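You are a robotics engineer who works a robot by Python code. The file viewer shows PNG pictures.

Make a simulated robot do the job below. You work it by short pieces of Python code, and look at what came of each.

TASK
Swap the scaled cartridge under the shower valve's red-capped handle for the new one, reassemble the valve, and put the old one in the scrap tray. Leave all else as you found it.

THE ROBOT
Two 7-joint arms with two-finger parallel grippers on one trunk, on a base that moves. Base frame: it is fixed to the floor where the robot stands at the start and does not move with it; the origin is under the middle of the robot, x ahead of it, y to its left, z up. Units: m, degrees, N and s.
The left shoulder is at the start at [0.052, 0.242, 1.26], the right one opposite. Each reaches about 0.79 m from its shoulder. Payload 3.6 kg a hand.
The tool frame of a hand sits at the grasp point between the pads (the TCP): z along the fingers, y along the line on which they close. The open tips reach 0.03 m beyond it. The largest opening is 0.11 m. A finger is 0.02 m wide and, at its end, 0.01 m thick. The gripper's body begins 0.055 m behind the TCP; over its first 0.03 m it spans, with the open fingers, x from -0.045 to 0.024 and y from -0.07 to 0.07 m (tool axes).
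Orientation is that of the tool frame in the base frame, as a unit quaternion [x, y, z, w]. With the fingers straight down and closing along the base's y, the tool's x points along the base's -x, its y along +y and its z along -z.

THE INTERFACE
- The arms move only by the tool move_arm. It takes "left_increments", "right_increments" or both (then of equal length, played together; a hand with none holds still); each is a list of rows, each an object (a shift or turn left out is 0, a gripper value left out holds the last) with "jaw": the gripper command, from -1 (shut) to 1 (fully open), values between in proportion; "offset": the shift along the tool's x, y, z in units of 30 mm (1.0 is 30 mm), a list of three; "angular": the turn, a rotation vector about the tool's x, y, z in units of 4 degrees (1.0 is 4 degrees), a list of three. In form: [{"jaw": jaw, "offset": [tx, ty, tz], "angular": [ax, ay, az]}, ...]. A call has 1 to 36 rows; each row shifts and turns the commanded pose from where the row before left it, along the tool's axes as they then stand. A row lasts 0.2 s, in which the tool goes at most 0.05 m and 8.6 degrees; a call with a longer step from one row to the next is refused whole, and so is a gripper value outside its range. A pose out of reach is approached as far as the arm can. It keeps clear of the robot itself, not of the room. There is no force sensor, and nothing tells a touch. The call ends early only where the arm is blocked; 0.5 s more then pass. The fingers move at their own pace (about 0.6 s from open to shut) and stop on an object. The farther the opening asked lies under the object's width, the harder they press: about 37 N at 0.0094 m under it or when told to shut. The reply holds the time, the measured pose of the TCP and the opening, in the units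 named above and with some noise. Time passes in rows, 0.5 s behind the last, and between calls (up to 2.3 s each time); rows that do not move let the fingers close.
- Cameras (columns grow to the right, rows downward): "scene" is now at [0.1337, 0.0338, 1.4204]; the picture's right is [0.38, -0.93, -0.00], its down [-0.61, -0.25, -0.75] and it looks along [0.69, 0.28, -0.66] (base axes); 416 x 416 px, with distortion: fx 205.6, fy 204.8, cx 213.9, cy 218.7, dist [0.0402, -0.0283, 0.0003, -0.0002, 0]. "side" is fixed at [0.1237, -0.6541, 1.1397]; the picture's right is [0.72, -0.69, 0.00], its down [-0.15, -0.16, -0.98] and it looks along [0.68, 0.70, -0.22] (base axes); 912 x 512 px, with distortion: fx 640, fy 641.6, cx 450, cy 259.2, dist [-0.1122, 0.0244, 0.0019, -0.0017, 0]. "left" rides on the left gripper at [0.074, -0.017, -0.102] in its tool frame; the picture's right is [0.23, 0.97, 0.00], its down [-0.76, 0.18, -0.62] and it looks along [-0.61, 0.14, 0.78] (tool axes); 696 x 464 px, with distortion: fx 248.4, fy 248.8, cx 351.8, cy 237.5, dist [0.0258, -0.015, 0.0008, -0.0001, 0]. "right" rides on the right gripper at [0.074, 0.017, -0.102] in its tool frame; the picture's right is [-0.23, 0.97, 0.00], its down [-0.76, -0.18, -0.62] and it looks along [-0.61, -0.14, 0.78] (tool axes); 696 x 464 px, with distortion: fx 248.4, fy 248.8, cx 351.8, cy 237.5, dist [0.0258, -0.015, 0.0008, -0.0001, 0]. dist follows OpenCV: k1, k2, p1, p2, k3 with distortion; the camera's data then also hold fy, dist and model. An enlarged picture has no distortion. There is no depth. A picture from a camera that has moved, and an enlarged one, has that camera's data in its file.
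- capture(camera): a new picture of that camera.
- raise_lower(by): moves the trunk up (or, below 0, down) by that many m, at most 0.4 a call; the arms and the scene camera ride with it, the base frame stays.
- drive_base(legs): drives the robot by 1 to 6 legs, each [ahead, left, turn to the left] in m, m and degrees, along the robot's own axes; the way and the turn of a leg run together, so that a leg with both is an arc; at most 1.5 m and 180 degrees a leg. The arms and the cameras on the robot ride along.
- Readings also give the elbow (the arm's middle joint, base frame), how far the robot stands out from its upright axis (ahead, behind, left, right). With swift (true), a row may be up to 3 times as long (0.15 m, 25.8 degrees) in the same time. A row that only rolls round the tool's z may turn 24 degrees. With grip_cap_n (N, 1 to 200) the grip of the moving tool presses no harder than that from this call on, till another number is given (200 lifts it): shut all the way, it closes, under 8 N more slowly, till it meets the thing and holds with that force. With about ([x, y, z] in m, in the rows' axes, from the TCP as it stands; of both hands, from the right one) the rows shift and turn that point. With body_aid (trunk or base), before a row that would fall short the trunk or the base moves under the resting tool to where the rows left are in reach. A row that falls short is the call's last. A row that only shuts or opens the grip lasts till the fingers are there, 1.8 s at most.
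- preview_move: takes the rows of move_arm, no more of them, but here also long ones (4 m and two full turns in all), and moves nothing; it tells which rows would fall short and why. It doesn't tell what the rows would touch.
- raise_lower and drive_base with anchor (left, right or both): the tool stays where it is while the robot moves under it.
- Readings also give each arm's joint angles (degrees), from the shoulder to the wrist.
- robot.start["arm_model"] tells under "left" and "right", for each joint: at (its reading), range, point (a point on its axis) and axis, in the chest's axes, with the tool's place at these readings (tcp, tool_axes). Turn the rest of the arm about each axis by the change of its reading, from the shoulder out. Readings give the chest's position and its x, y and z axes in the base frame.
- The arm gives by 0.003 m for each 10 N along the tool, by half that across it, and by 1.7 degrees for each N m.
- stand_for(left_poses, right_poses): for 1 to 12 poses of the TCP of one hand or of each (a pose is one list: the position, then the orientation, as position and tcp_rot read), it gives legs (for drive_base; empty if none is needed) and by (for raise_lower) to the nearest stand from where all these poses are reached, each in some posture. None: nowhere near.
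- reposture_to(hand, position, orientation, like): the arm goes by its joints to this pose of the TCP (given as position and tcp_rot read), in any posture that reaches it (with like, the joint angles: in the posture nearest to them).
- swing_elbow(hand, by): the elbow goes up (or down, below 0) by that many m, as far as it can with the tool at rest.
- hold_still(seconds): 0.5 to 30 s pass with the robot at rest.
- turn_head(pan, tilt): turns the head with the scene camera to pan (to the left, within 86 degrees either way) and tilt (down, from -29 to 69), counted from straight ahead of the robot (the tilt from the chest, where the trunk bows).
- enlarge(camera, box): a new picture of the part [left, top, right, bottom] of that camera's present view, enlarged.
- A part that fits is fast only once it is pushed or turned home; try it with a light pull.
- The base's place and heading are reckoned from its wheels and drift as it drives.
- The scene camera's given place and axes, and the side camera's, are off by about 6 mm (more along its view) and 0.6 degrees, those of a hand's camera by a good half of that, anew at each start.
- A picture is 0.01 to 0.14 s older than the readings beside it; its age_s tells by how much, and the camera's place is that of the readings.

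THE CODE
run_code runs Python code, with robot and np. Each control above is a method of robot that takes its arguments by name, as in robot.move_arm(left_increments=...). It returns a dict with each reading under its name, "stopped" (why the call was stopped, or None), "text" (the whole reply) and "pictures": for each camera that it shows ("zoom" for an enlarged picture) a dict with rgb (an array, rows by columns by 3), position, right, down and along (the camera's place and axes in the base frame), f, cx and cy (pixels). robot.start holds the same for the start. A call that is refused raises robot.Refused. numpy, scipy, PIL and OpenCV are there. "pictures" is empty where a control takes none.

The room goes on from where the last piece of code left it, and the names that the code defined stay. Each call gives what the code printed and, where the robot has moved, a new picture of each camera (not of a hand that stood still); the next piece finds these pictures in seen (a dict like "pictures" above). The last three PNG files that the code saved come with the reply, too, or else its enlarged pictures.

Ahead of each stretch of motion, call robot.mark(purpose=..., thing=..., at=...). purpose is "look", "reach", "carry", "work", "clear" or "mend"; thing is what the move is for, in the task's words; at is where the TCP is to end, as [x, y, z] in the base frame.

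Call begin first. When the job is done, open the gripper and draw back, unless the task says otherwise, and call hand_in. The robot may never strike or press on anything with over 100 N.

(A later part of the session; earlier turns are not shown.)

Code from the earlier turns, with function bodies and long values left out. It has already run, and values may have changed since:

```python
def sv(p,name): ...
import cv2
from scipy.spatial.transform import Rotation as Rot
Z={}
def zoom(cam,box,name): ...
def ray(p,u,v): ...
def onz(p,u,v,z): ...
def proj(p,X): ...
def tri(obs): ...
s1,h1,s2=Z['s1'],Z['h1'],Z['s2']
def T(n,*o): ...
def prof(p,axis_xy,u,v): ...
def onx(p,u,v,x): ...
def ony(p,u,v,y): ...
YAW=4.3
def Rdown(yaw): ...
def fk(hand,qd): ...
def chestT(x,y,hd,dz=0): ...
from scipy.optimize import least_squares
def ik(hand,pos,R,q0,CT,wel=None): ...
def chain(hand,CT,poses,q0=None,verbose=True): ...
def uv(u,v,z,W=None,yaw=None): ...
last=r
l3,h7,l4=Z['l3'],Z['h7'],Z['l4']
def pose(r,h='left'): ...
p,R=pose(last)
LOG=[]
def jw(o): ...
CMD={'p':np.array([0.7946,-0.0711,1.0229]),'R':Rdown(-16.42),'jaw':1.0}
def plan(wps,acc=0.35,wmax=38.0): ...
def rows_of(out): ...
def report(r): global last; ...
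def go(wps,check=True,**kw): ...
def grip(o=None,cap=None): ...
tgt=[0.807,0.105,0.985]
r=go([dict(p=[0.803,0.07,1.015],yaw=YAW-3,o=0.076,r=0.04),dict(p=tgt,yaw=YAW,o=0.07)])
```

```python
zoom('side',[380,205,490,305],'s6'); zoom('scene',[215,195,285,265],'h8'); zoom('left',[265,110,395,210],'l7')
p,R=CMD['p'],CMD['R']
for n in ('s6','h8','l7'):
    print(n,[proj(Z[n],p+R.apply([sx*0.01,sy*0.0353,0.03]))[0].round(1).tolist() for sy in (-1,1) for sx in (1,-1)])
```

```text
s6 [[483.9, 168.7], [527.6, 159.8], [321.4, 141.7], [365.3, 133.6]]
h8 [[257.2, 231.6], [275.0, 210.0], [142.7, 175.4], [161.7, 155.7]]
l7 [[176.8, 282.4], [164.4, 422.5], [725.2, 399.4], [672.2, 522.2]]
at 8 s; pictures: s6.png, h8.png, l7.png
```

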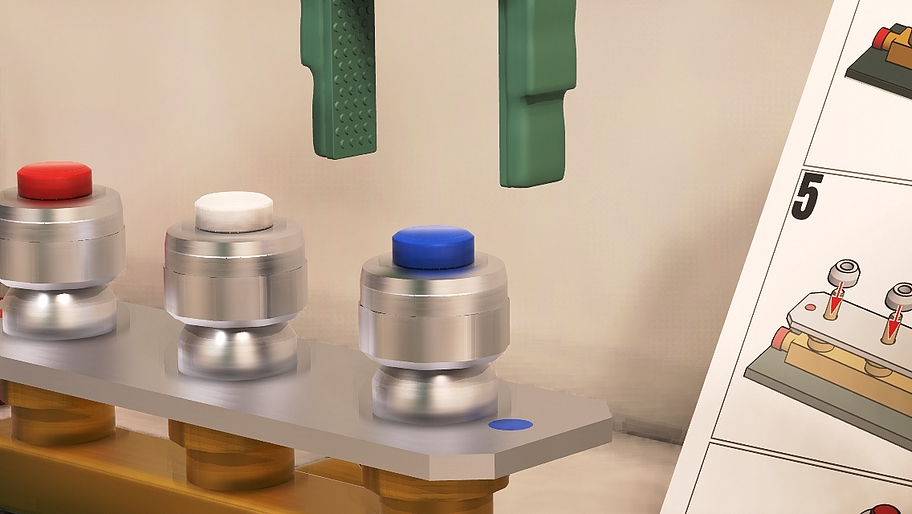

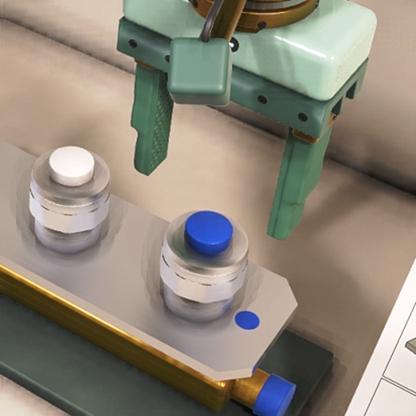

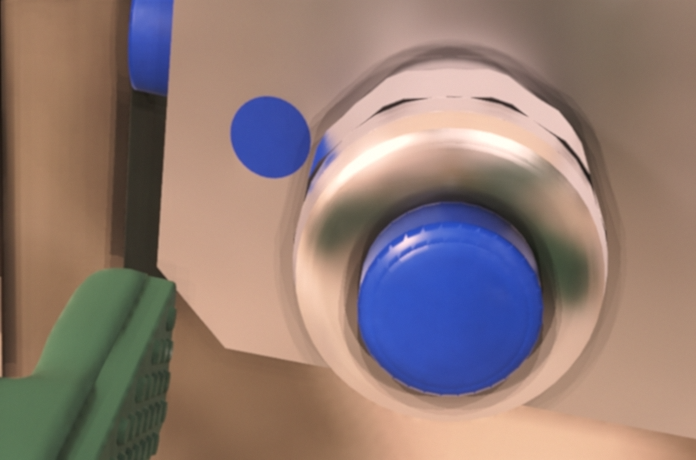

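```python
l5,l6,l7,s6,h8,f1,f2=[Z[k] for k in ('l5','l6','l7','s6','h8','f1','f2')]
def camR(p): 
    M=np.array([p['right'],p['down'],p['along']]).T; U,_,Vt=np.linalg.svd(M); return U@Vt
PA=(np.array([0.7946,-0.0711,1.0229]),Rdown(-16.42)); PB=(CMD['p'].copy(),CMD['R'])
for p_,P_ in ((l3,PA),(l5,PB)):
    print(P_[1].inv().apply(np.array(p_['position'])-P_[0]).round(4), Rot.from_matrix(P_[1].inv().as_matrix()@camR(p_)).as_rotvec(degrees=True).round(2))
def fixcam(p,c):
    R0=camR(p); q=dict(p); q['position']=np.array(p['position'])+R0@c[:3]; R1=R0@Rot.from_rotvec(c[3:6]).as_matrix()
    q['right'],q['down'],q['along']=R1.T; return q
def pj(p,X):
    if p.get('dist') is not None: return proj(p,X)
    X=np.atleast_2d(X)-p['position']; z=X@p['along']
    return np.stack([p['f']*(X@p['right'])/z+p['cx'],p['f']*(X@p['down'])/z+p['cy']],1)
CAMOF={'l':0,'f':0,'h':1,'s':2}
OBS={'blue':[('l3',371,285),('l7',450.5,309.5),('s6',433,236),('h8',209.5,229)],
'dot':[('l3',179,249),('l7',270.5,137),('s6',510.5,425),('h8',247.5,320)],
'white':[('l5',645,231),('l6',226,277),('s6',234,202),('h8',72,163.5)],
'red':[('l6',431,318),('s6',54,171),('h7',142,78)],
'bFR':[('l3',41,53),('h7',310,313)],'bFL':[('l6',463,117),('h7',63,167),('s2',580,381)],
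'BR2':[('l3',147,346),('l7',225,347),('h8',287,279),('s6',606,401)],'BR1':[('l3',118,317),('l7',157,263),('h8',298,303),('s6',611,417)],
'FR1':[('l3',192,126),('h8',223,376),('s6',430,456)],'FR2':[('l3',141,175),('h8',251,374),('s6',496,454)],
'FL1':[('l6',452,180),('s1',146,193)],'FL2':[('l6',481,189),('s1',152,181)]}
FOBS=[('f1',PA,0.11,1,-1,381,119),('f1',PA,0.11,-1,-1,381,331),('f2',PA,0.11,1,1,245,68),('f2',PA,0.11,-1,1,150,235),
('l7',PB,0.0705,1,-1,176,282),('l5',PB,0.0705,1,1,504,227),('l5',PB,0.0705,-1,1,476,288),
('s6',PB,0.0705,1,1,333,159),('s6',PB,0.0705,-1,1,377,151),('s6',PB,0.0705,1,-1,500,186),
('h8',PB,0.0705,1,1,148,175),('h8',PB,0.0705,-1,1,167,155),('h8',PB,0.0705,1,-1,267,233)]
def bundle(verbose=True):
    global CAL,PT,FG
    names=list(OBS); X0=np.array([tri([(Z[k],u,v) for k,u,v in OBS[n]])[0] for n in names])
    keys=sorted({k for n in names for k,_,_ in OBS[n]}|{o[0] for o in FOBS})
    grp={k:tuple(np.round(Z[k]['position'],4)) for k in keys if CAMOF[k[0]]==0}; G=sorted(set(grp.values()))
    nG=len(G)
    def f(x,show=False):
        c=x[:18].reshape(3,6); fg=x[18:21]; g=x[21:21+6*nG].reshape(nG,6); X=x[21+6*nG:].reshape(-1,3)
        cams={k:fixcam(Z[k],c[CAMOF[k[0]]]+(g[G.index(grp[k])] if k in grp else 0)) for k in keys}
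        e=[c[0,:3]/0.004,c[0,3:]/0.007,c[1,:3]/0.008,c[1,3:]/0.012,c[2,:3]/0.012,c[2,3:]/0.015,fg/np.array([0.001,0.0015,0.0005]),(g[:,:3]/0.0003).ravel(),(g[:,3:]/0.0012).ravel()]
        for i,n in enumerate(names):
            for k,u,v in OBS[n]:
                d=pj(cams[k],X[i])[0]-[u,v]; e.append(d/1.5)
                if show and abs(d).max()>2.5: print(n,k,d.round(1))
        for k,P_,o,sx,sy,u,v in FOBS:
            d=pj(cams[k],P_[0]+P_[1].apply([sx*(0.01+fg[0]),sy*(o/2+fg[1]),0.03+fg[2]]))[0]-[u,v]; e.append(d/2.0)
            if show and abs(d).max()>2.5: print('finger',k,sx,sy,d.round(1))
        return np.concatenate(e)
    s=least_squares(f,np.concatenate([np.zeros(21+6*nG),X0.ravel()]),x_scale=0.001,loss='soft_l1')
    CAL=s.x[:18].reshape(3,6); FG=s.x[18:21]; PT=dict(zip(names,s.x[21+6*nG:].reshape(-1,3)))
    sd_=np.sqrt(np.diag(np.linalg.inv(s.jac.T@s.jac)))[21+6*nG:].reshape(-1,3)
    if verbose:
        f(s.x,True); print('cost',s.cost); print((CAL[:,:3]*1000).round(1),np.degrees(CAL[:,3:]).round(2),FG.round(4))
        for i,n in enumerate(names): print(n,PT[n].round(4),(sd_[i]*1000).round(1))
bundle()
def C(n): return fixcam(Z[n],CAL[CAMOF[n[0]]])
```

```text
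[ 0.073  -0.0159 -0.1025] [-32.39 -25.83  73.7 ]
[ 0.0739 -0.0159 -0.1017] [-32.34 -25.96  73.81]
blue l3 [-1.6  2.9]
FR1 h8 [-3.7 -0.9]
FR2 h8 [ 3.9 -2.7]
FL1 l6 [3.3 0.1]
FL1 s1 [20.4  1.4]
finger l7 1 -1 [-0.   2.8]
cost 32.563642447386066
[[-2.3 -2.1  3.8]
 [-4.8 -0.2  7.8]
 [-5.6 -6.8 -4.5]] [[-0.14  0.18  0.  ]
 [ 0.02  0.2  -0.1 ]
 [-0.09  0.06  0.12]] [-0.0001  0.001  -0.0001]
blue [0.8024 0.1028 0.9341] [0.5 0.3 0.9]
dot [0.8065 0.0712 0.8774] [0.7 0.5 1. ]
white [0.7932 0.191  0.9337] [0.7 0.9 1.1]
red [0.7855 0.2811 0.933 ] [1.  2.  1.6]
bFR [0.7453 0.0274 0.8064] [1.3 1.8 5.5]
bFL [0.7169 0.3454 0.809 ] [1.1 2.3 2.4]
BR2 [0.8488 0.071  0.8773] [0.9 0.6 1.1]
BR1 [0.8354 0.0557 0.8774] [0.8 0.6 1.1]
FR1 [0.7637 0.0617 0.8777] [0.8 0.9 1.2]
FR2 [0.7786 0.0487 0.8777] [0.9 0.8 1.2]
FL1 [0.7424 0.3    0.8775] [1.1 3.6 2.2]
FL2 [0.7418 0.3097 0.8817] [0.9 2.1 1.9]
at 8 s; pictures: none, as the robot has not moved
```

```python
OBS.pop('FL1');OBS.pop('FL2'); bundle()
ax=PT['blue'][:2]
for n,u,v in [('cap top',433,231),('cap L',392,236),('cap R',474,236),('cap L bot',392,259),('handle top L',362,272),('handle top R',505,272),('hand wide L',359,298),('hand wide R',509,298),('hand bot L',360,347),('hand bot R',508,347),('neck L',385,368),('sleeve L',373,385),('sleeve R',497,385),('sleeve bot L',373,409)]:
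    print(n,prof(C('s6'),ax,u,v))
for n,u,v in [('nut L',530,316),('nut R',651,316),('boss L',543,335),('boss R',637,335),('boss bot L',543,354)]: print(n,prof(C('s1'),ax,u,v))
print('plate top/bot',prof(C('s6'),PT['FR2'][:2],496,454),prof(C('s6'),PT['FR2'][:2],496,479))
print('base top/bot',prof(C('s2'),PT['bFL'][:2],580,381),prof(C('s2'),PT['bFL'][:2],580,417))
d=PT['red']-PT['blue']; print('yaw',np.degrees(np.arctan2(-d[0],d[1])),np.linalg.norm(d))
d=PT['bFL']-PT['bFR']; print('yaw',np.degrees(np.arctan2(-d[0],d[1])),np.linalg.norm(d))
d=PT['BR2']-PT['FR1']; print('yaw',np.degrees(np.arctan2(d[1],d[0])),np.linalg.norm(d))
Z['lB']=seen['left']; Z['hB']=seen['scene']
zoom('scene',[175,215,300,330],'h9')
```

```text
blue l3 [-1.4  2.9]
FR1 h8 [-3.8 -0.9]
FR2 h8 [ 3.8 -2.7]
finger l7 1 -1 [-0.   2.9]
cost 17.761876231083786
[[-2.3 -2.1  3.8]
 [-4.7 -0.3  7.6]
 [-5.6 -6.4 -6.1]] [[-0.14  0.17 -0.  ]
 [ 0.02  0.19 -0.08]
 [-0.07  0.06  0.16]] [-0.0001  0.001  -0.0001]
blue [0.8024 0.1028 0.9341] [0.5 0.3 0.9]
dot [0.8066 0.0712 0.8773] [0.7 0.5 1. ]
white [0.7932 0.1909 0.9338] [0.7 0.9 1.1]
red [0.7854 0.281  0.9331] [1.  2.  1.6]
bFR [0.7454 0.0274 0.8062] [1.3 1.8 5.5]
bFL [0.7169 0.3458 0.8089] [1.1 2.3 2.4]
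BR2 [0.8488 0.071  0.8772] [0.9 0.6 1.1]
BR1 [0.8355 0.0557 0.8772] [0.8 0.6 1. ]
FR1 [0.7637 0.0618 0.8775] [0.8 0.9 1.2]
FR2 [0.7787 0.0487 0.8775] [0.9 0.8 1.2]
cap top (0.0004, 0.9355)
cap L (-0.0126, 0.934)
cap R (0.0134, 0.9338)
cap L bot (-0.0127, 0.9266)
handle top L (-0.0223, 0.9225)
handle top R (0.0231, 0.9221)
hand wide L (-0.0233, 0.9141)
hand wide R (0.0244, 0.9136)
hand bot L (-0.0232, 0.8981)
hand bot R (0.024, 0.8976)
neck L (-0.0154, 0.891)
sleeve L (-0.0193, 0.8855)
sleeve R (0.0204, 0.8851)
sleeve bot L (-0.0194, 0.8776)
nut L (-0.0226, 0.8532)
nut R (0.0243, 0.8526)
boss L (-0.0177, 0.8454)
boss R (0.0188, 0.845)
boss bot L (-0.0178, 0.8377)
plate top/bot (0.0001, 0.8777) (0.0001, 0.8698)
base top/bot (-0.0, 0.809) (-0.0006, 0.7981)
yaw 5.45156349588976 0.17906709819263011
yaw 5.111001794947321 0.3196494714572986
yaw 6.168559211238481 0.08560005032176095
at 8 s; pictures: h9.png
```

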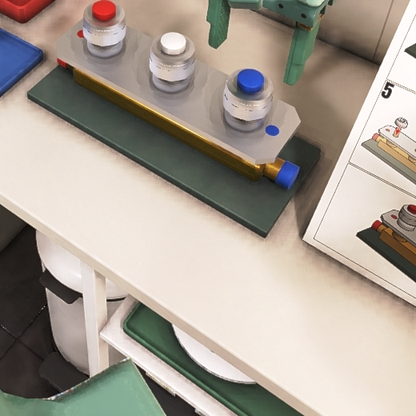

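```python
YAW=5.3; W0=np.array([0.7938,0.1920])
def touv(X):
    a=np.radians(YAW); d=np.array(X[:2])-W0; return np.array([d@[np.cos(a),np.sin(a)],d@[-np.sin(a),np.cos(a)]]).round(4)
for u,v in [(0,183),(150,293),(300,404),(303,238),(416,312)]: print(touv(onz(C('h9'),u,v,0.798)))
print([touv(PT[k]) for k in ('blue','white','red','bFR','bFL')])
AX={'blue':PT['blue'][:2].copy()}
r=go([dict(p=[*AX['blue'],0.968],yaw=YAW,o=0.066,v=0.1,r=0.008),dict(p=[*AX['blue'],0.927],v=0.07)])
zoom('left',[240,130,460,290],'l8'); zoom('side',[380,205,490,305],'s7')
```

```text
[-0.1705  0.1018]
[-0.1768 -0.0984]
[-0.1824 -0.2549]
[-0.0389 -0.1891]
[-0.0472 -0.3063]
[array([ 0.0003, -0.0896]), array([-0.0007, -0.0011]), array([-0.0001,  0.0894]), array([-0.0634, -0.1594]), array([-0.0624,  0.1602])]
t 9.5 pos [0.8029 0.104  0.9278] d(mm) [0.5 1.2 0.8] dR [-0.24  0.22 -0.03] open 0.0656 stop None elbow [0.5701, 0.2757, 1.1541] q [48.1, 63.6, -53.5, 94.9, 102.3, -102.2, 79.2] chest z 1.2611
at 9 s; pictures: scene, left, side, l8.png, s7.png
```

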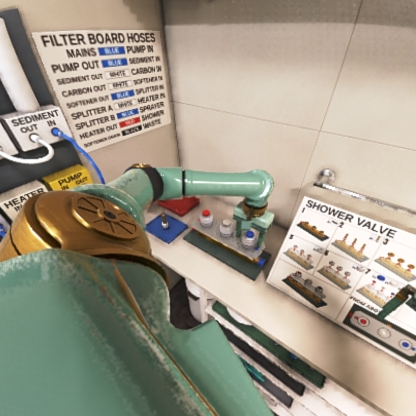

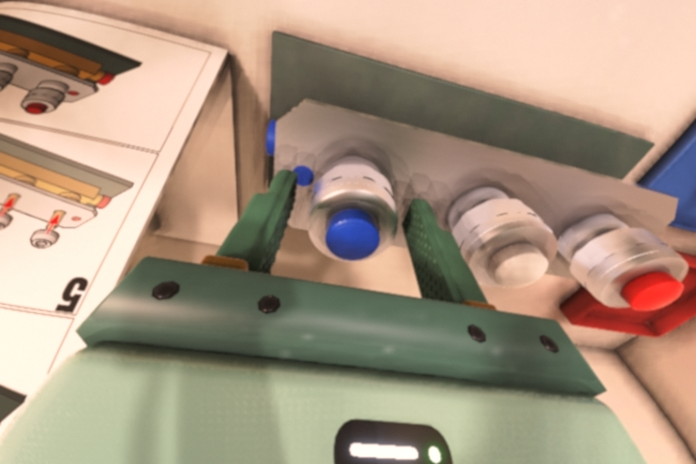

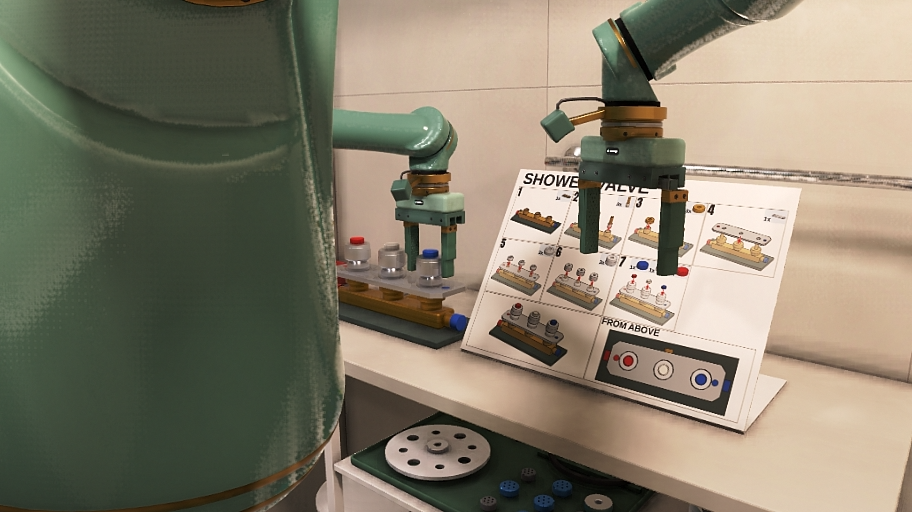

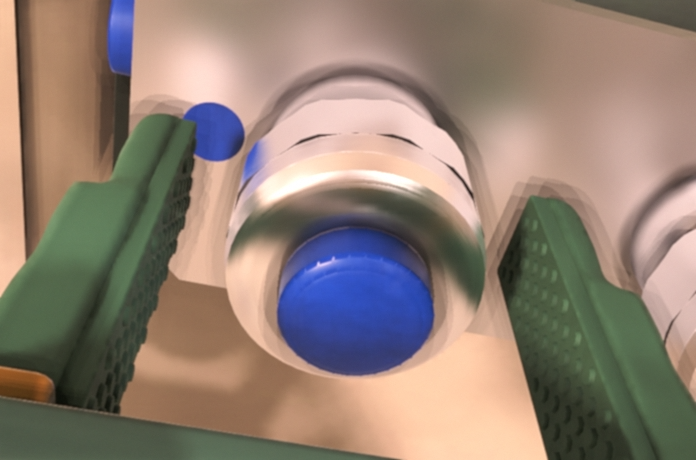

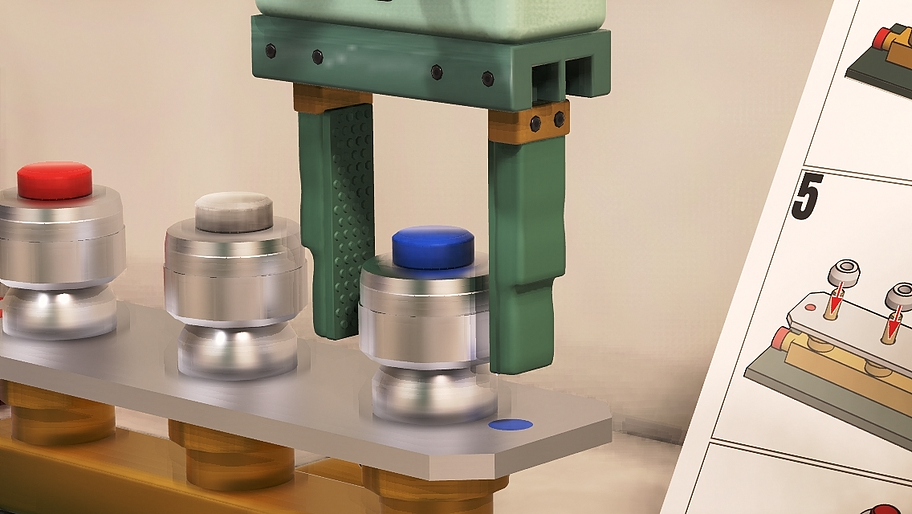

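```python
# mount of the hand camera as given (tool frame), from the readings so far
MS=[(robot.start['pictures']['left'],pose(robot.start)),(l3,PA),(l5,pose(LOG[0][2])),(Z['l8'],pose(LOG[1][2]))]
def mount():
    global MP,MR
    ps=np.array([P_[1].inv().apply(np.array(p_['position'])-P_[0]) for p_,P_ in MS]); rs=Rot.from_matrix([P_[1].inv().as_matrix()@camR(p_) for p_,P_ in MS])
    MP=ps.mean(0); MR=rs.mean(); print(MP.round(4),(ps.std(0)*1000).round(2))
mount()
def toolpose(p_):
    R=Rot.from_matrix(camR(p_))*MR.inv(); return np.array(p_['position'])-R.apply(MP),R
def fkpose(r):
    p,Rm,_=fk('left',r['left_joint angles']); Cc=np.array(r['chest axes']).T; return Cc@p+np.array(r['chest position']),Rot.from_matrix(Cc@Rm)
for k,i in (('l5',0),('l8',1)):
    tp=toolpose(Z[k]); print(k,tp[0].round(4),np.degrees((tp[1]*LOG[i][1].inv()).as_rotvec()).round(2),'read',LOG[i][2]['left_position'],'cmd',LOG[i][0].round(4),'fk',fkpose(LOG[i][2])[0].round(4))
PC=toolpose(Z['l8']); PB=toolpose(Z['l5']); PA=toolpose(Z['l3'])
FOBS=[(k,{'f':PA}.get(k[0],PB),*rest) for k,_,*rest in FOBS]
Z['lC']=seen['left']
OBS['blue'].append(('l8',356,316)); OBS['dot'].append(('l8',213,131.5))
FOBS+=[('l8',PC,0.0656,1,-1,196,122),('l8',PC,0.0656,1,1,531,195),('l8',PC,0.0656,-1,1,498,270),('s7',PC,0.0656,1,1,331,339),('s7',PC,0.0656,1,-1,491,372)]
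bundle()
print('blue in tool',PC[1].inv().apply(PT['blue']-PC[0]).round(4))
for n,u,v in [('blue FR',363,402),('blue FL',88,311),('blue BR',682,309)]: print(n,touv(onz(C('s2'),u,v,0.809)))
X,e=tri([(C('s2'),381,254),(C('l6'),655,175)]); print(X,e,touv(X))
```

```text
[ 0.0733 -0.0167 -0.1014] [0.4  0.86 0.65]
l5 [0.8063 0.1054 0.9852] [-0.15  0.03 -0.07] read [0.8066, 0.1052, 0.9855] cmd [0.807 0.105 0.985] fk [0.8055 0.1052 0.9864]
l8 [0.8035 0.1027 0.9272] [-0.16  0.2  -0.07] read [0.8029, 0.104, 0.9278] cmd [0.8024 0.1028 0.927 ] fk [0.8007 0.1036 0.928 ]
FR1 h8 [-3.4 -1.2]
FR2 h8 [ 4.1 -3.1]
finger h8 1 -1 [-0.9  2.5]
finger s7 1 1 [ 5.5 -1.1]
cost 25.851061148187444
[[-0.8 -2.9  2.8]
 [-8.   1.   7.7]
 [-3.4 -2.8 -4.4]] [[-0.59 -0.12 -0.27]
 [ 0.07  0.44 -0.52]
 [ 0.17 -0.05 -0.53]] [-0.0001  0.0011 -0.0001]
blue [0.8024 0.1026 0.9346] [0.4 0.3 0.8]
dot [0.807  0.0708 0.8781] [0.6 0.4 0.8]
white [0.793  0.1911 0.9336] [0.7 0.9 1. ]
red [0.7852 0.2815 0.9323] [1.  2.  1.4]
bFR [0.7469 0.0269 0.8057] [1.3 1.7 5.4]
bFL [0.7178 0.3453 0.8071] [1.  2.3 2.1]
BR2 [0.8492 0.0707 0.8784] [0.8 0.5 0.9]
BR1 [0.8359 0.0553 0.8784] [0.7 0.5 0.9]
FR1 [0.7646 0.0615 0.8777] [0.7 0.9 1. ]
FR2 [0.7796 0.0484 0.878 ] [0.8 0.8 1. ]
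blue in tool [ 0.0012  0.     -0.0073]
blue FR [-0.1195  0.1823]
blue FL [-0.1204  0.326 ]
blue BR [0.0036 0.1953]
[0.71076904 0.44855791 0.82775159] [0.0018265735514216479, 0.0018265735514214566] [-0.059   0.2631]
at 9 s; pictures: none, as the robot has not moved
```

```python
robot.mark(purpose='reach',thing='blue-capped handle',at=[*map(float,AX['blue']),0.927])
grip(cap=20)
zoom('left',[240,130,460,290],'l9')
robot.mark(purpose='carry',thing='blue-capped handle',at=[float(x) for x in uv(-0.095,-0.105,0.832)])
r=go([dict(p=[*AX['blue'],0.934],v=0.02)])
zoom('left',[240,130,460,290],'l10'); zoom('side',[380,205,490,305],'s8')
```

```text
t 10.8 pos [0.8034 0.1038 0.9278] d(mm) [1.  1.  0.8] dR [-0.24  0.22 -0.03] open 0.047 stop None elbow [0.5746, 0.2746, 1.1529] q [48.2, 63.5, -53.5, 94.7, 102.4, -102.3, 79.1] chest z 1.2611
t 12.3 pos [0.8032 0.1026 0.9354] d(mm) [ 0.8 -0.2  1.4] dR [-0.24  0.22 -0.03] open 0.047 stop None elbow [0.5749, 0.2751, 1.1592] q [49.0, 64.1, -53.5, 95.6, 103.6, -103.4, 80.0] chest z 1.2611
at 12 s; pictures: scene, left, side, l9.png, l10.png, s8.png
```

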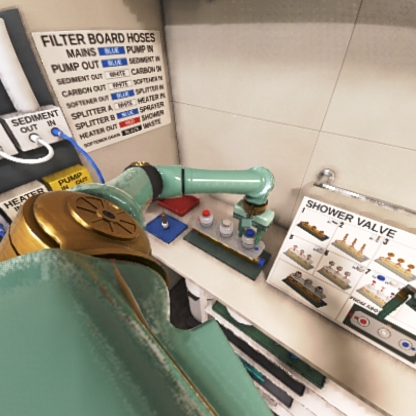

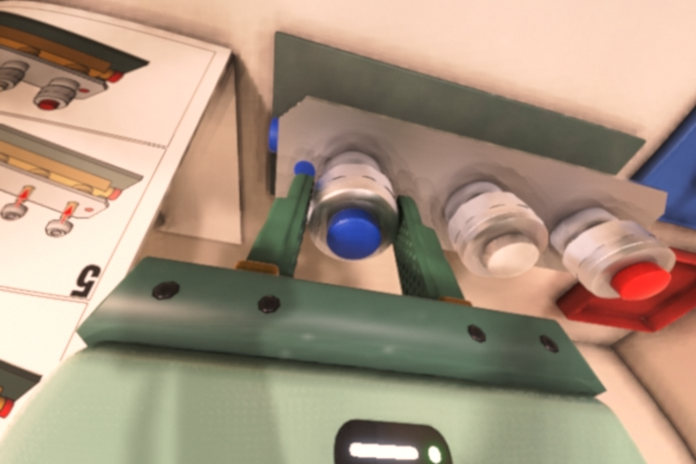

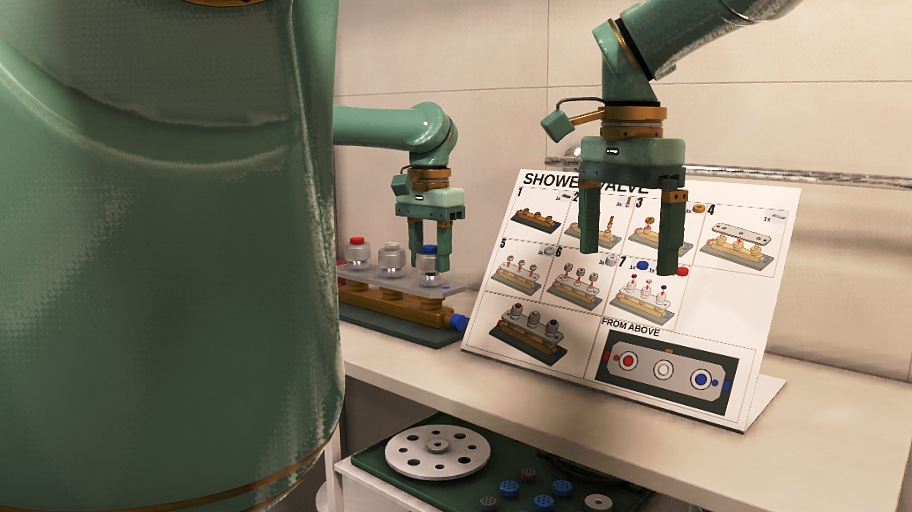

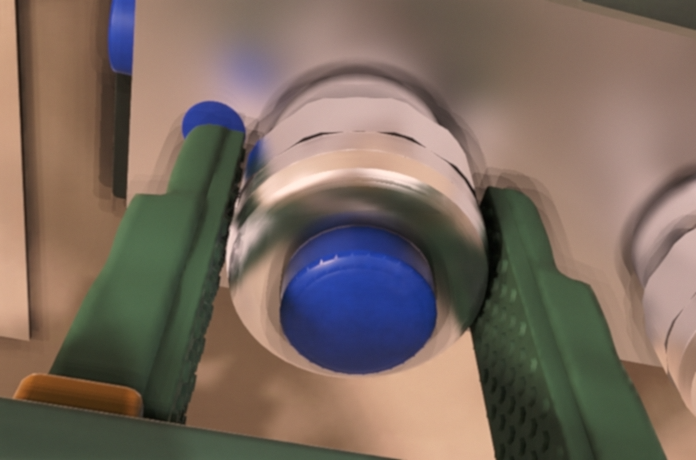

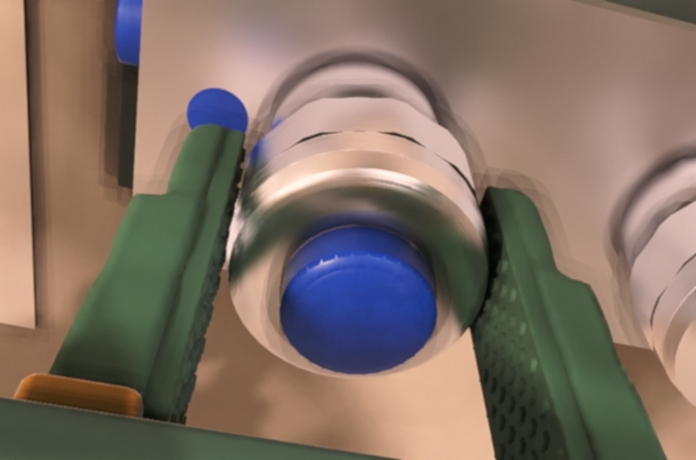

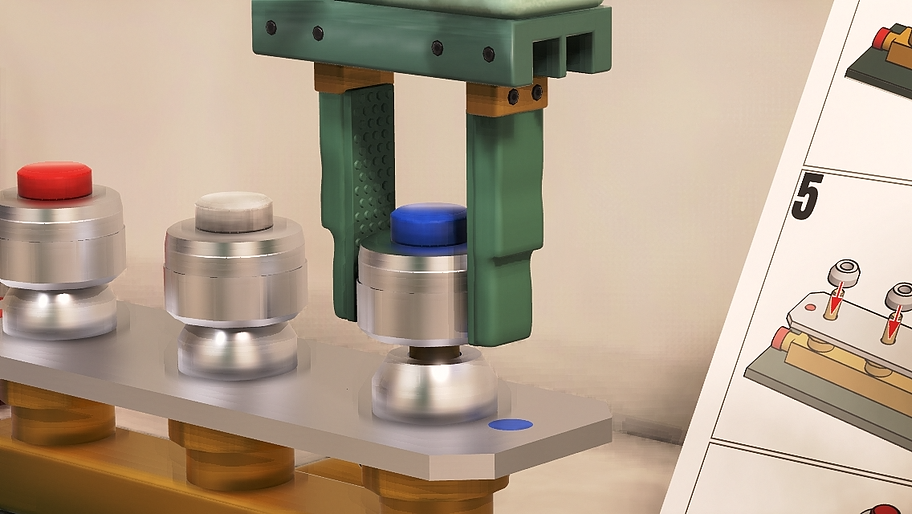

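```python
PARK={'blue':(-0.095,-0.105),'white':(-0.095,-0.025),'red':(-0.095,0.055)}
pk=PARK['blue']
r=go([dict(p=[*AX['blue'],0.968],v=0.06,r=0.014),dict(p=uv(*pk,0.968),v=0.15,r=0.03),dict(p=uv(*pk,0.86),v=0.14),dict(p=uv(*pk,0.834),v=0.05)])
zoom('left',[240,130,460,290],'l11'); zoom('side',[335,235,485,365],'s9')
```

```text
t 15.7 pos [0.7083 0.0788 0.8345] d(mm) [-0.6  0.1  0.5] dR [-0.13  0.34 -0.03] open 0.047 stop None elbow [0.5351, 0.2904, 1.1322] q [33.9, 65.1, -59.9, 106.6, 84.3, -84.7, 86.1] chest z 1.2611
at 16 s; pictures: scene, left, side, l11.png, s9.png
```

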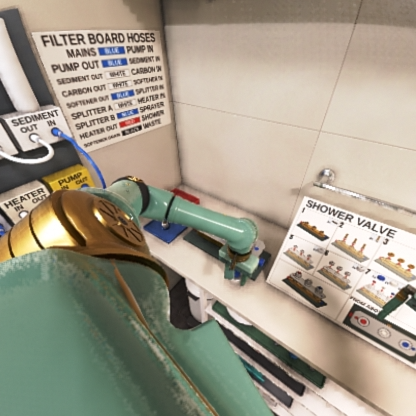

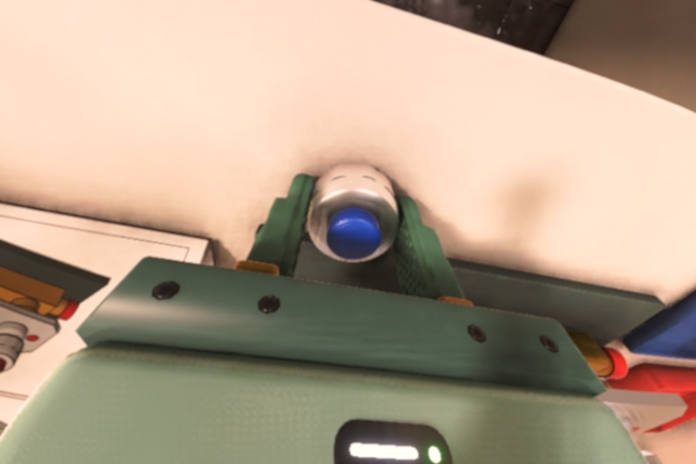

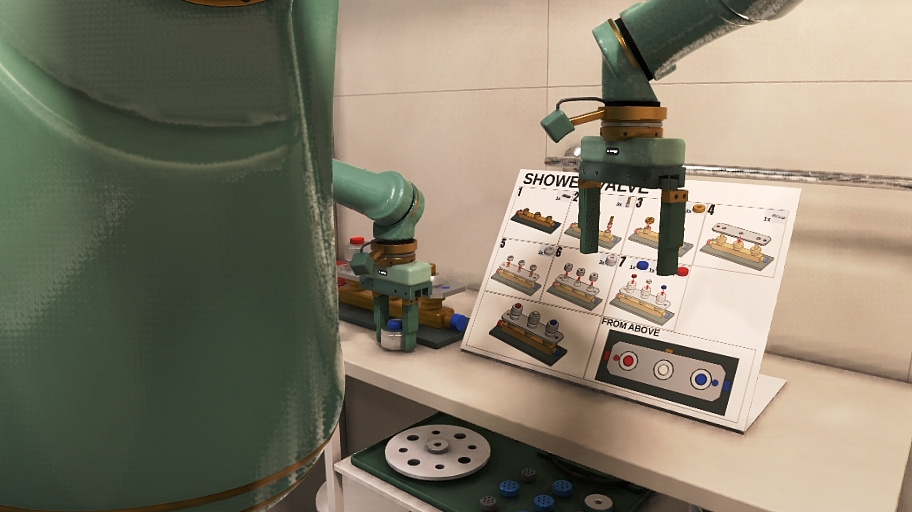

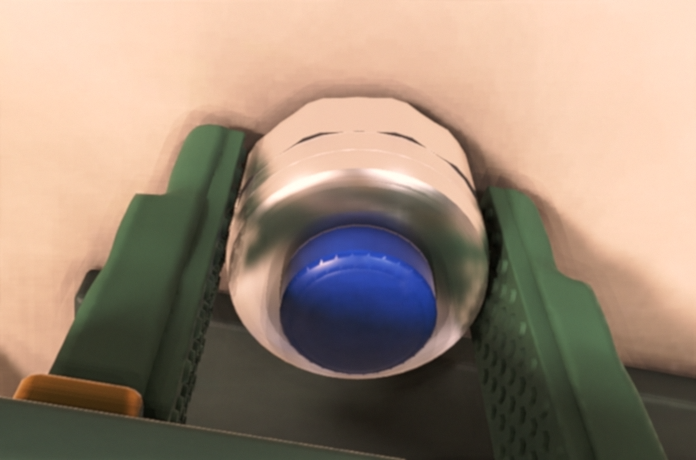

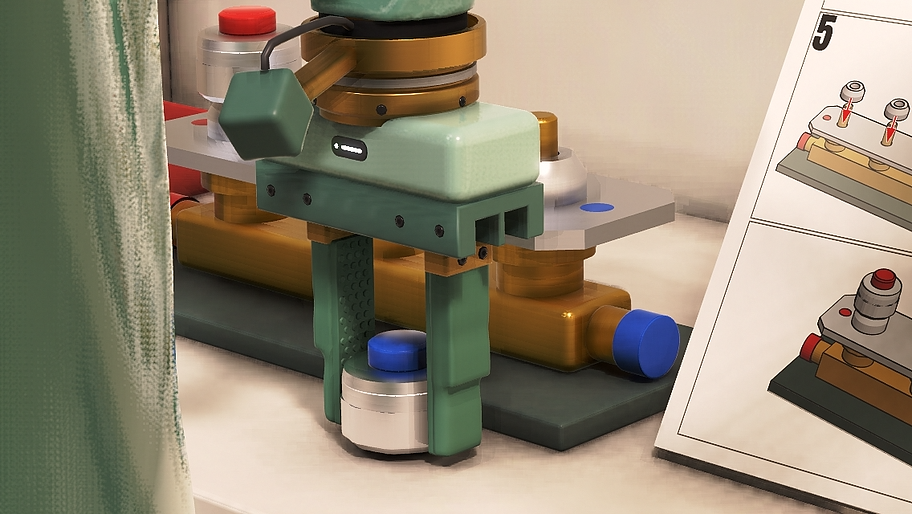

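```python
Z['lD']=seen['left']; PD=toolpose(Z['lD'])
OBS['bFR']+= [('s9',560,426),('l11',88,272),('lB',288,27),('lC',273,32)]; OBS['bFL']+=[('lC',655,145),('lD',655,296)]
OBS['dot']+=[('s9',597,208),('l10',217.5,116)]
FOBS+=[('s9',PD,0.047,1,-1,430,453)]
bundle()
print('base top/bot',prof(C('s9'),PT['bFR'][:2],560,426),prof(C('s9'),PT['bFR'][:2],560,449))
print('stem top',prof(C('s9'),AX['blue'],556,118),'sleeve top',prof(C('s9'),AX['blue'],572,153))
for u,v in [(380,2),(545,54),(694,101)]: print(touv(onz(C('lD'),u,v,0.798)))
```

```text
bFR s9 [ 0.4 10.9]
bFL lD [4.1 3.6]
FR1 h8 [-3.9 -1.8]
FR2 h8 [ 3.7 -3.7]
finger s6 1 -1 [0.3 2.7]
finger h8 1 -1 [-0.7  2.7]
finger s7 1 1 [ 5.9 -2.4]
finger s7 1 -1 [ 3.1 -0.5]
finger s9 1 -1 [-2.9 -4.5]
cost 50.692437098014864
[[ -0.5  -2.6   1.8]
 [ -8.2   0.5   3.6]
 [ -6.9  -9.9 -14.3]] [[-0.62 -0.26 -0.28]
 [ 0.06  0.38 -0.49]
 [-0.23  0.14 -0.51]] [-0.      0.0014 -0.    ]
blue [0.8022 0.1027 0.9347] [0.4 0.3 0.8]
dot [0.8069 0.0707 0.8776] [0.5 0.4 0.8]
white [0.7931 0.1919 0.9332] [0.7 0.9 1. ]
red [0.7855 0.2834 0.9315] [1.  2.  1.4]
bFR [0.7465 0.0272 0.8046] [0.9 0.6 1.8]
bFL [0.7177 0.3483 0.8046] [1.  2.2 2.2]
BR2 [0.8495 0.0705 0.8779] [0.7 0.5 0.9]
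BR1 [0.836 0.055 0.878] [0.7 0.5 0.9]
FR1 [0.7644 0.0617 0.8774] [0.7 0.9 1. ]
FR2 [0.7795 0.0486 0.8777] [0.8 0.8 1. ]
base top/bot (-0.0002, 0.8091) (-0.0002, 0.7995)
stem top (0.008, 0.9108) sleeve top (0.0147, 0.8958)
[-0.1821 -0.1148]
[-0.1825 -0.04  ]
[-0.1855  0.0448]
at 16 s; pictures: none, as the robot has not moved
```

```python
r=go([dict(p=uv(*pk,0.826),v=0.015)])
zoom('left',[240,130,460,290],'l12'); zoom('side',[335,235,485,365],'s10')
def shift(a,b,box):
    A=cv2.cvtColor(np.asarray(Z[a]['rgb']),cv2.COLOR_RGB2GRAY).astype(np.float32); B=cv2.cvtColor(np.asarray(Z[b]['rgb']),cv2.COLOR_RGB2GRAY).astype(np.float32)
    x0,y0,x1,y1=box; m=cv2.matchTemplate(B,A[y0:y1,x0:x1],cv2.TM_CCOEFF_NORMED); _,s,_,(x,y)=cv2.minMaxLoc(m)
    def sub(a,b,c): return 0.5*(a-c)/(a-2*b+c)
    dx=sub(*m[y,x-1:x+2]) if 0<x<m.shape[1]-1 else 0; dy=sub(*m[y-1:y+2,x]) if 0<y<m.shape[0]-1 else 0
    return np.array([x+dx-x0,y+dy-y0]).round(2),round(s,3)
print(shift('s9','s10',(380,190,500,270)),shift('s9','s10',(345,335,425,420)))
print(pj(C('s9'),[uv(*pk,0.834-0.06+0.12),uv(*pk,0.826-0.06+0.12)]))
```

```text
t 16.6 pos [0.7094 0.0783 0.8299] d(mm) [ 0.5 -0.4  3.9] dR [-0.24  0.22 -0.03] open 0.047 stop None elbow [0.541, 0.2844, 1.1284] q [33.7, 64.7, -59.9, 105.9, 83.8, -84.2, 85.5] chest z 1.2614
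(array([1.38, 9.01], dtype=float32), 0.777) (array([1.65, 9.02], dtype=float32), 0.99)
[[400.15350736 207.48184073]
 [400.34902848 227.36420021]]
at 17 s; pictures: scene, left, side, l12.png, s10.png
```

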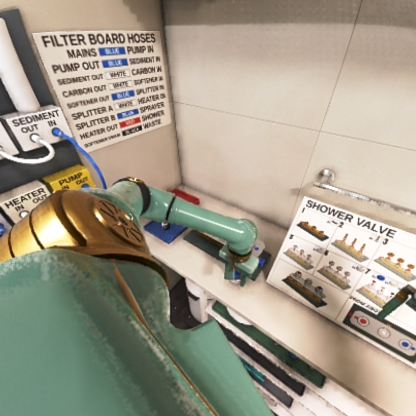

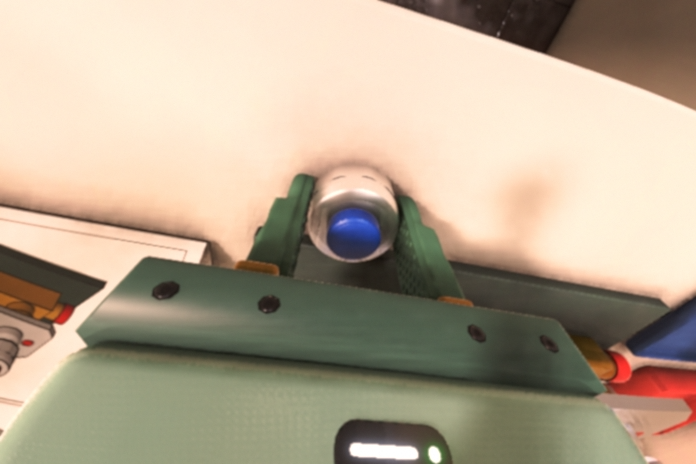

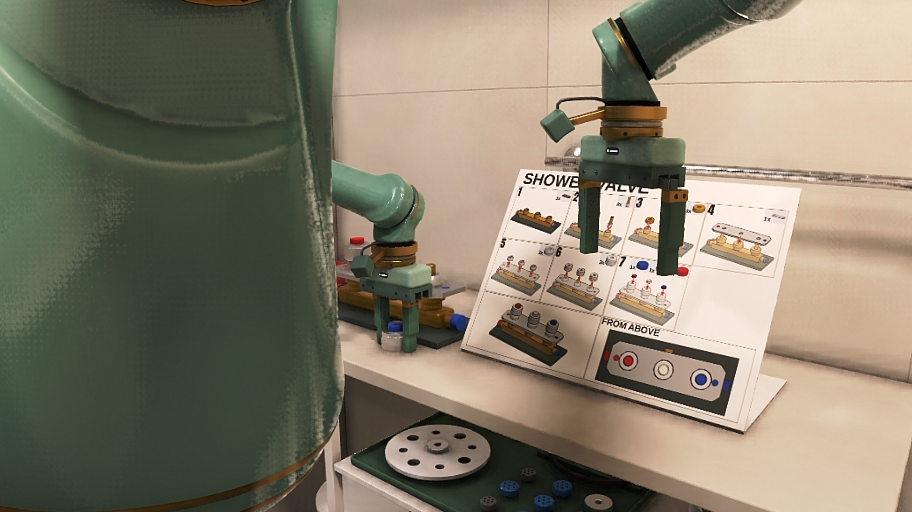

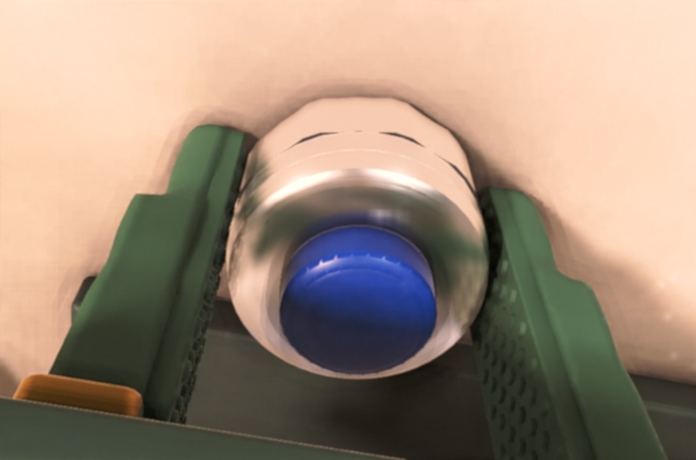

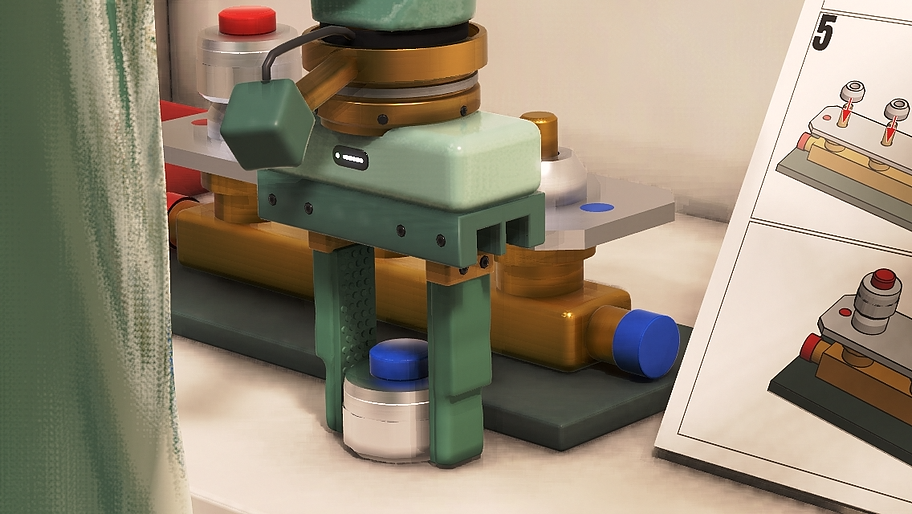

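```python
ZB=0.800
def fl(x): return [float(round(a,4)) for a in x]
def release(o,dz=0.0):
    rows=[]
    if dz: rows.append({'offset':[float(x) for x in CMD['R'].inv().apply([0,0,dz])/0.03]})
    rows.append({'jaw':jw(o)})
    r=robot.move_arm(left_increments=rows); CMD['p']=CMD['p']+[0,0,dz]; CMD['jaw']=jw(o); report(r); return r
AX['white']=np.array([0.7938,0.1920]); AX['red']=np.array([0.7855,0.2816])
robot.mark(purpose='clear',thing='blue-capped handle',at=fl(uv(*pk,0.88)))
release(0.064,0.0048)
zoom('left',[240,130,460,290],'l13')
robot.mark(purpose='reach',thing='white-capped handle',at=fl([*AX['white'],0.928]))
r=go([dict(p=uv(*pk,0.89),v=0.12,r=0.015),dict(p=uv(-0.085,-0.06,0.985),v=0.18,r=0.025),dict(p=[*AX['white'],0.985],v=0.16,r=0.015),dict(p=[*AX['white'],0.928],v=0.08)])
zoom('left',[240,130,460,290],'l14'); zoom('side',[335,205,485,365],'s11')
```

```text
t 17.3 pos [0.7098 0.0794 0.8303] d(mm) [ 0.9  0.7 -0.5] dR [-0.13  0.22 -0.03] open 0.0642 stop None elbow [0.5402, 0.2885, 1.1284] q [33.7, 64.9, -59.9, 106.1, 83.8, -84.2, 85.7] chest z 1.2617
t 20.7 pos [0.7945 0.1926 0.9282] d(mm) [0.7 0.6 0.2] dR [-0.13  0.34 -0.03] open 0.0642 stop None elbow [0.5381, 0.3137, 1.1845] q [42.6, 74.2, -51.3, 91.6, 105.0, -93.4, 63.8] chest z 1.2618
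at 21 s; pictures: scene, left, side, l13.png, l14.png, s11.png
```

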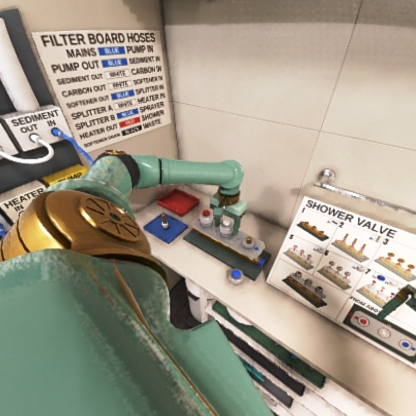

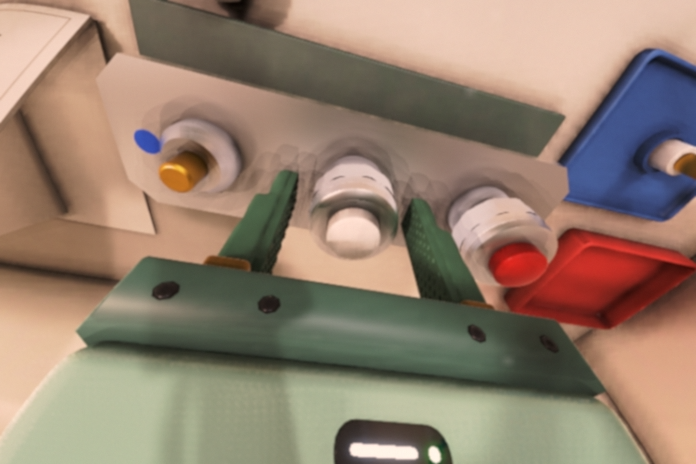

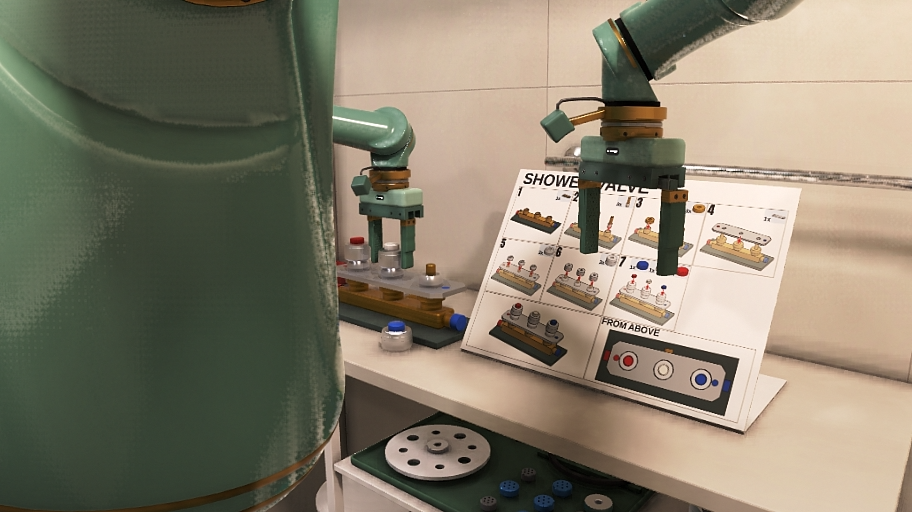

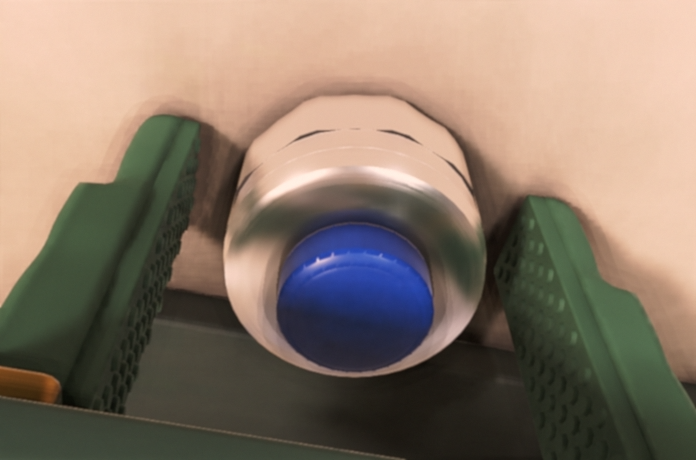

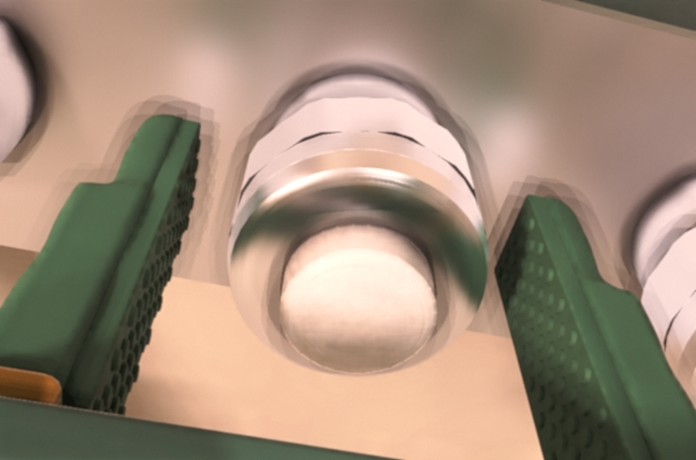

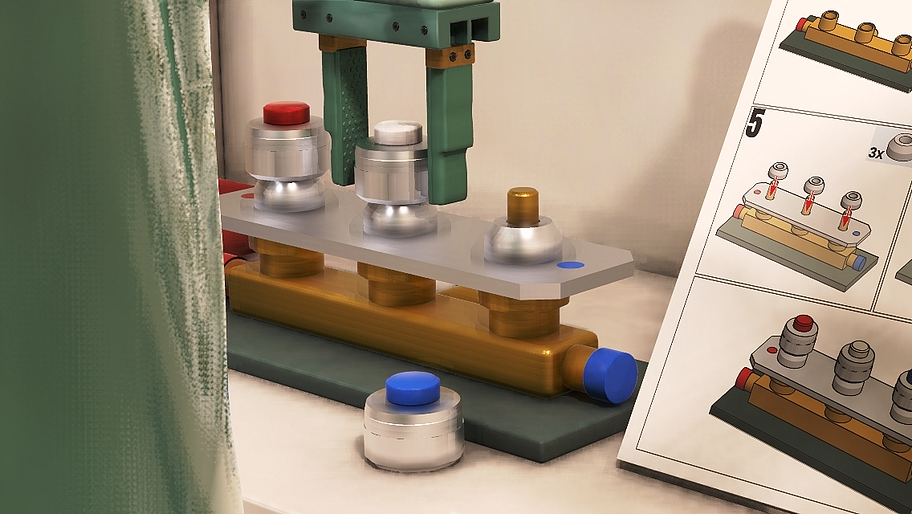

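```python
Z['lE']=seen['left']
grip(cap=20)
assert 0.044<last['left_opening']<0.05
zoom('left',[240,130,460,290],'l15')
pk=PARK['white']
robot.mark(purpose='carry',thing='white-capped handle',at=fl(uv(*pk,0.831)))
go([dict(p=[*AX['white'],0.968],v=0.05,r=0.014),dict(p=uv(*pk,0.968),v=0.15,r=0.03),dict(p=uv(*pk,0.845),v=0.14),dict(p=uv(*pk,0.831),v=0.03)])
zoom('left',[240,130,460,290],'l16')
robot.mark(purpose='clear',thing='white-capped handle',at=fl(uv(*pk,0.89)))
release(0.064)
zoom('left',[240,130,460,290],'l17')
robot.mark(purpose='reach',thing='red-capped handle',at=fl([*AX['red'],0.928]))
r=go([dict(p=uv(*pk,0.89),v=0.12,r=0.015),dict(p=uv(-0.085,0.025,0.985),v=0.18,r=0.025),dict(p=[*AX['red'],0.985],v=0.16,r=0.015),dict(p=[*AX['red'],0.928],v=0.08)])
zoom('left',[240,130,460,290],'l18'); zoom('side',[335,205,485,365],'s12')
```

```text
t 22.1 pos [0.7937 0.193  0.9297] d(mm) [-0.1  1.   1.7] dR [-0.13  0.34 -0.03] open 0.047 stop None elbow [0.5415, 0.3123, 1.1847] q [42.7, 74.2, -51.3, 91.7, 105.1, -93.7, 63.9] chest z 1.2618
t 25.5 pos [0.7019 0.1591 0.8327] d(mm) [0.4 0.8 1.7] dR [-0.02  0.46 -0.14] open 0.047 stop None elbow [0.5153, 0.3213, 1.1726] q [28.9, 76.1, -59.6, 104.5, 86.3, -71.7, 71.9] chest z 1.2618
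t 26.4 pos [0.7021 0.1587 0.8323] d(mm) [0.6 0.4 1.3] dR [ 0.11  0.01 -0.03] open 0.0641 stop None elbow [0.5153, 0.3213, 1.1726] q [28.9, 76.0, -59.6, 104.7, 85.8, -71.8, 72.4] chest z 1.2618
t 29.8 pos [0.7864 0.2832 0.9269] d(mm) [ 0.9  1.6 -1.1] dR [-0.01  0.11 -0.03] open 0.0641 stop None elbow [0.5157, 0.3288, 1.2098] q [35.8, 81.0, -48.3, 83.0, 109.0, -85.8, 46.3] chest z 1.2618
at 30 s; pictures: scene, left, side, l17.png, l18.png, s12.png
```

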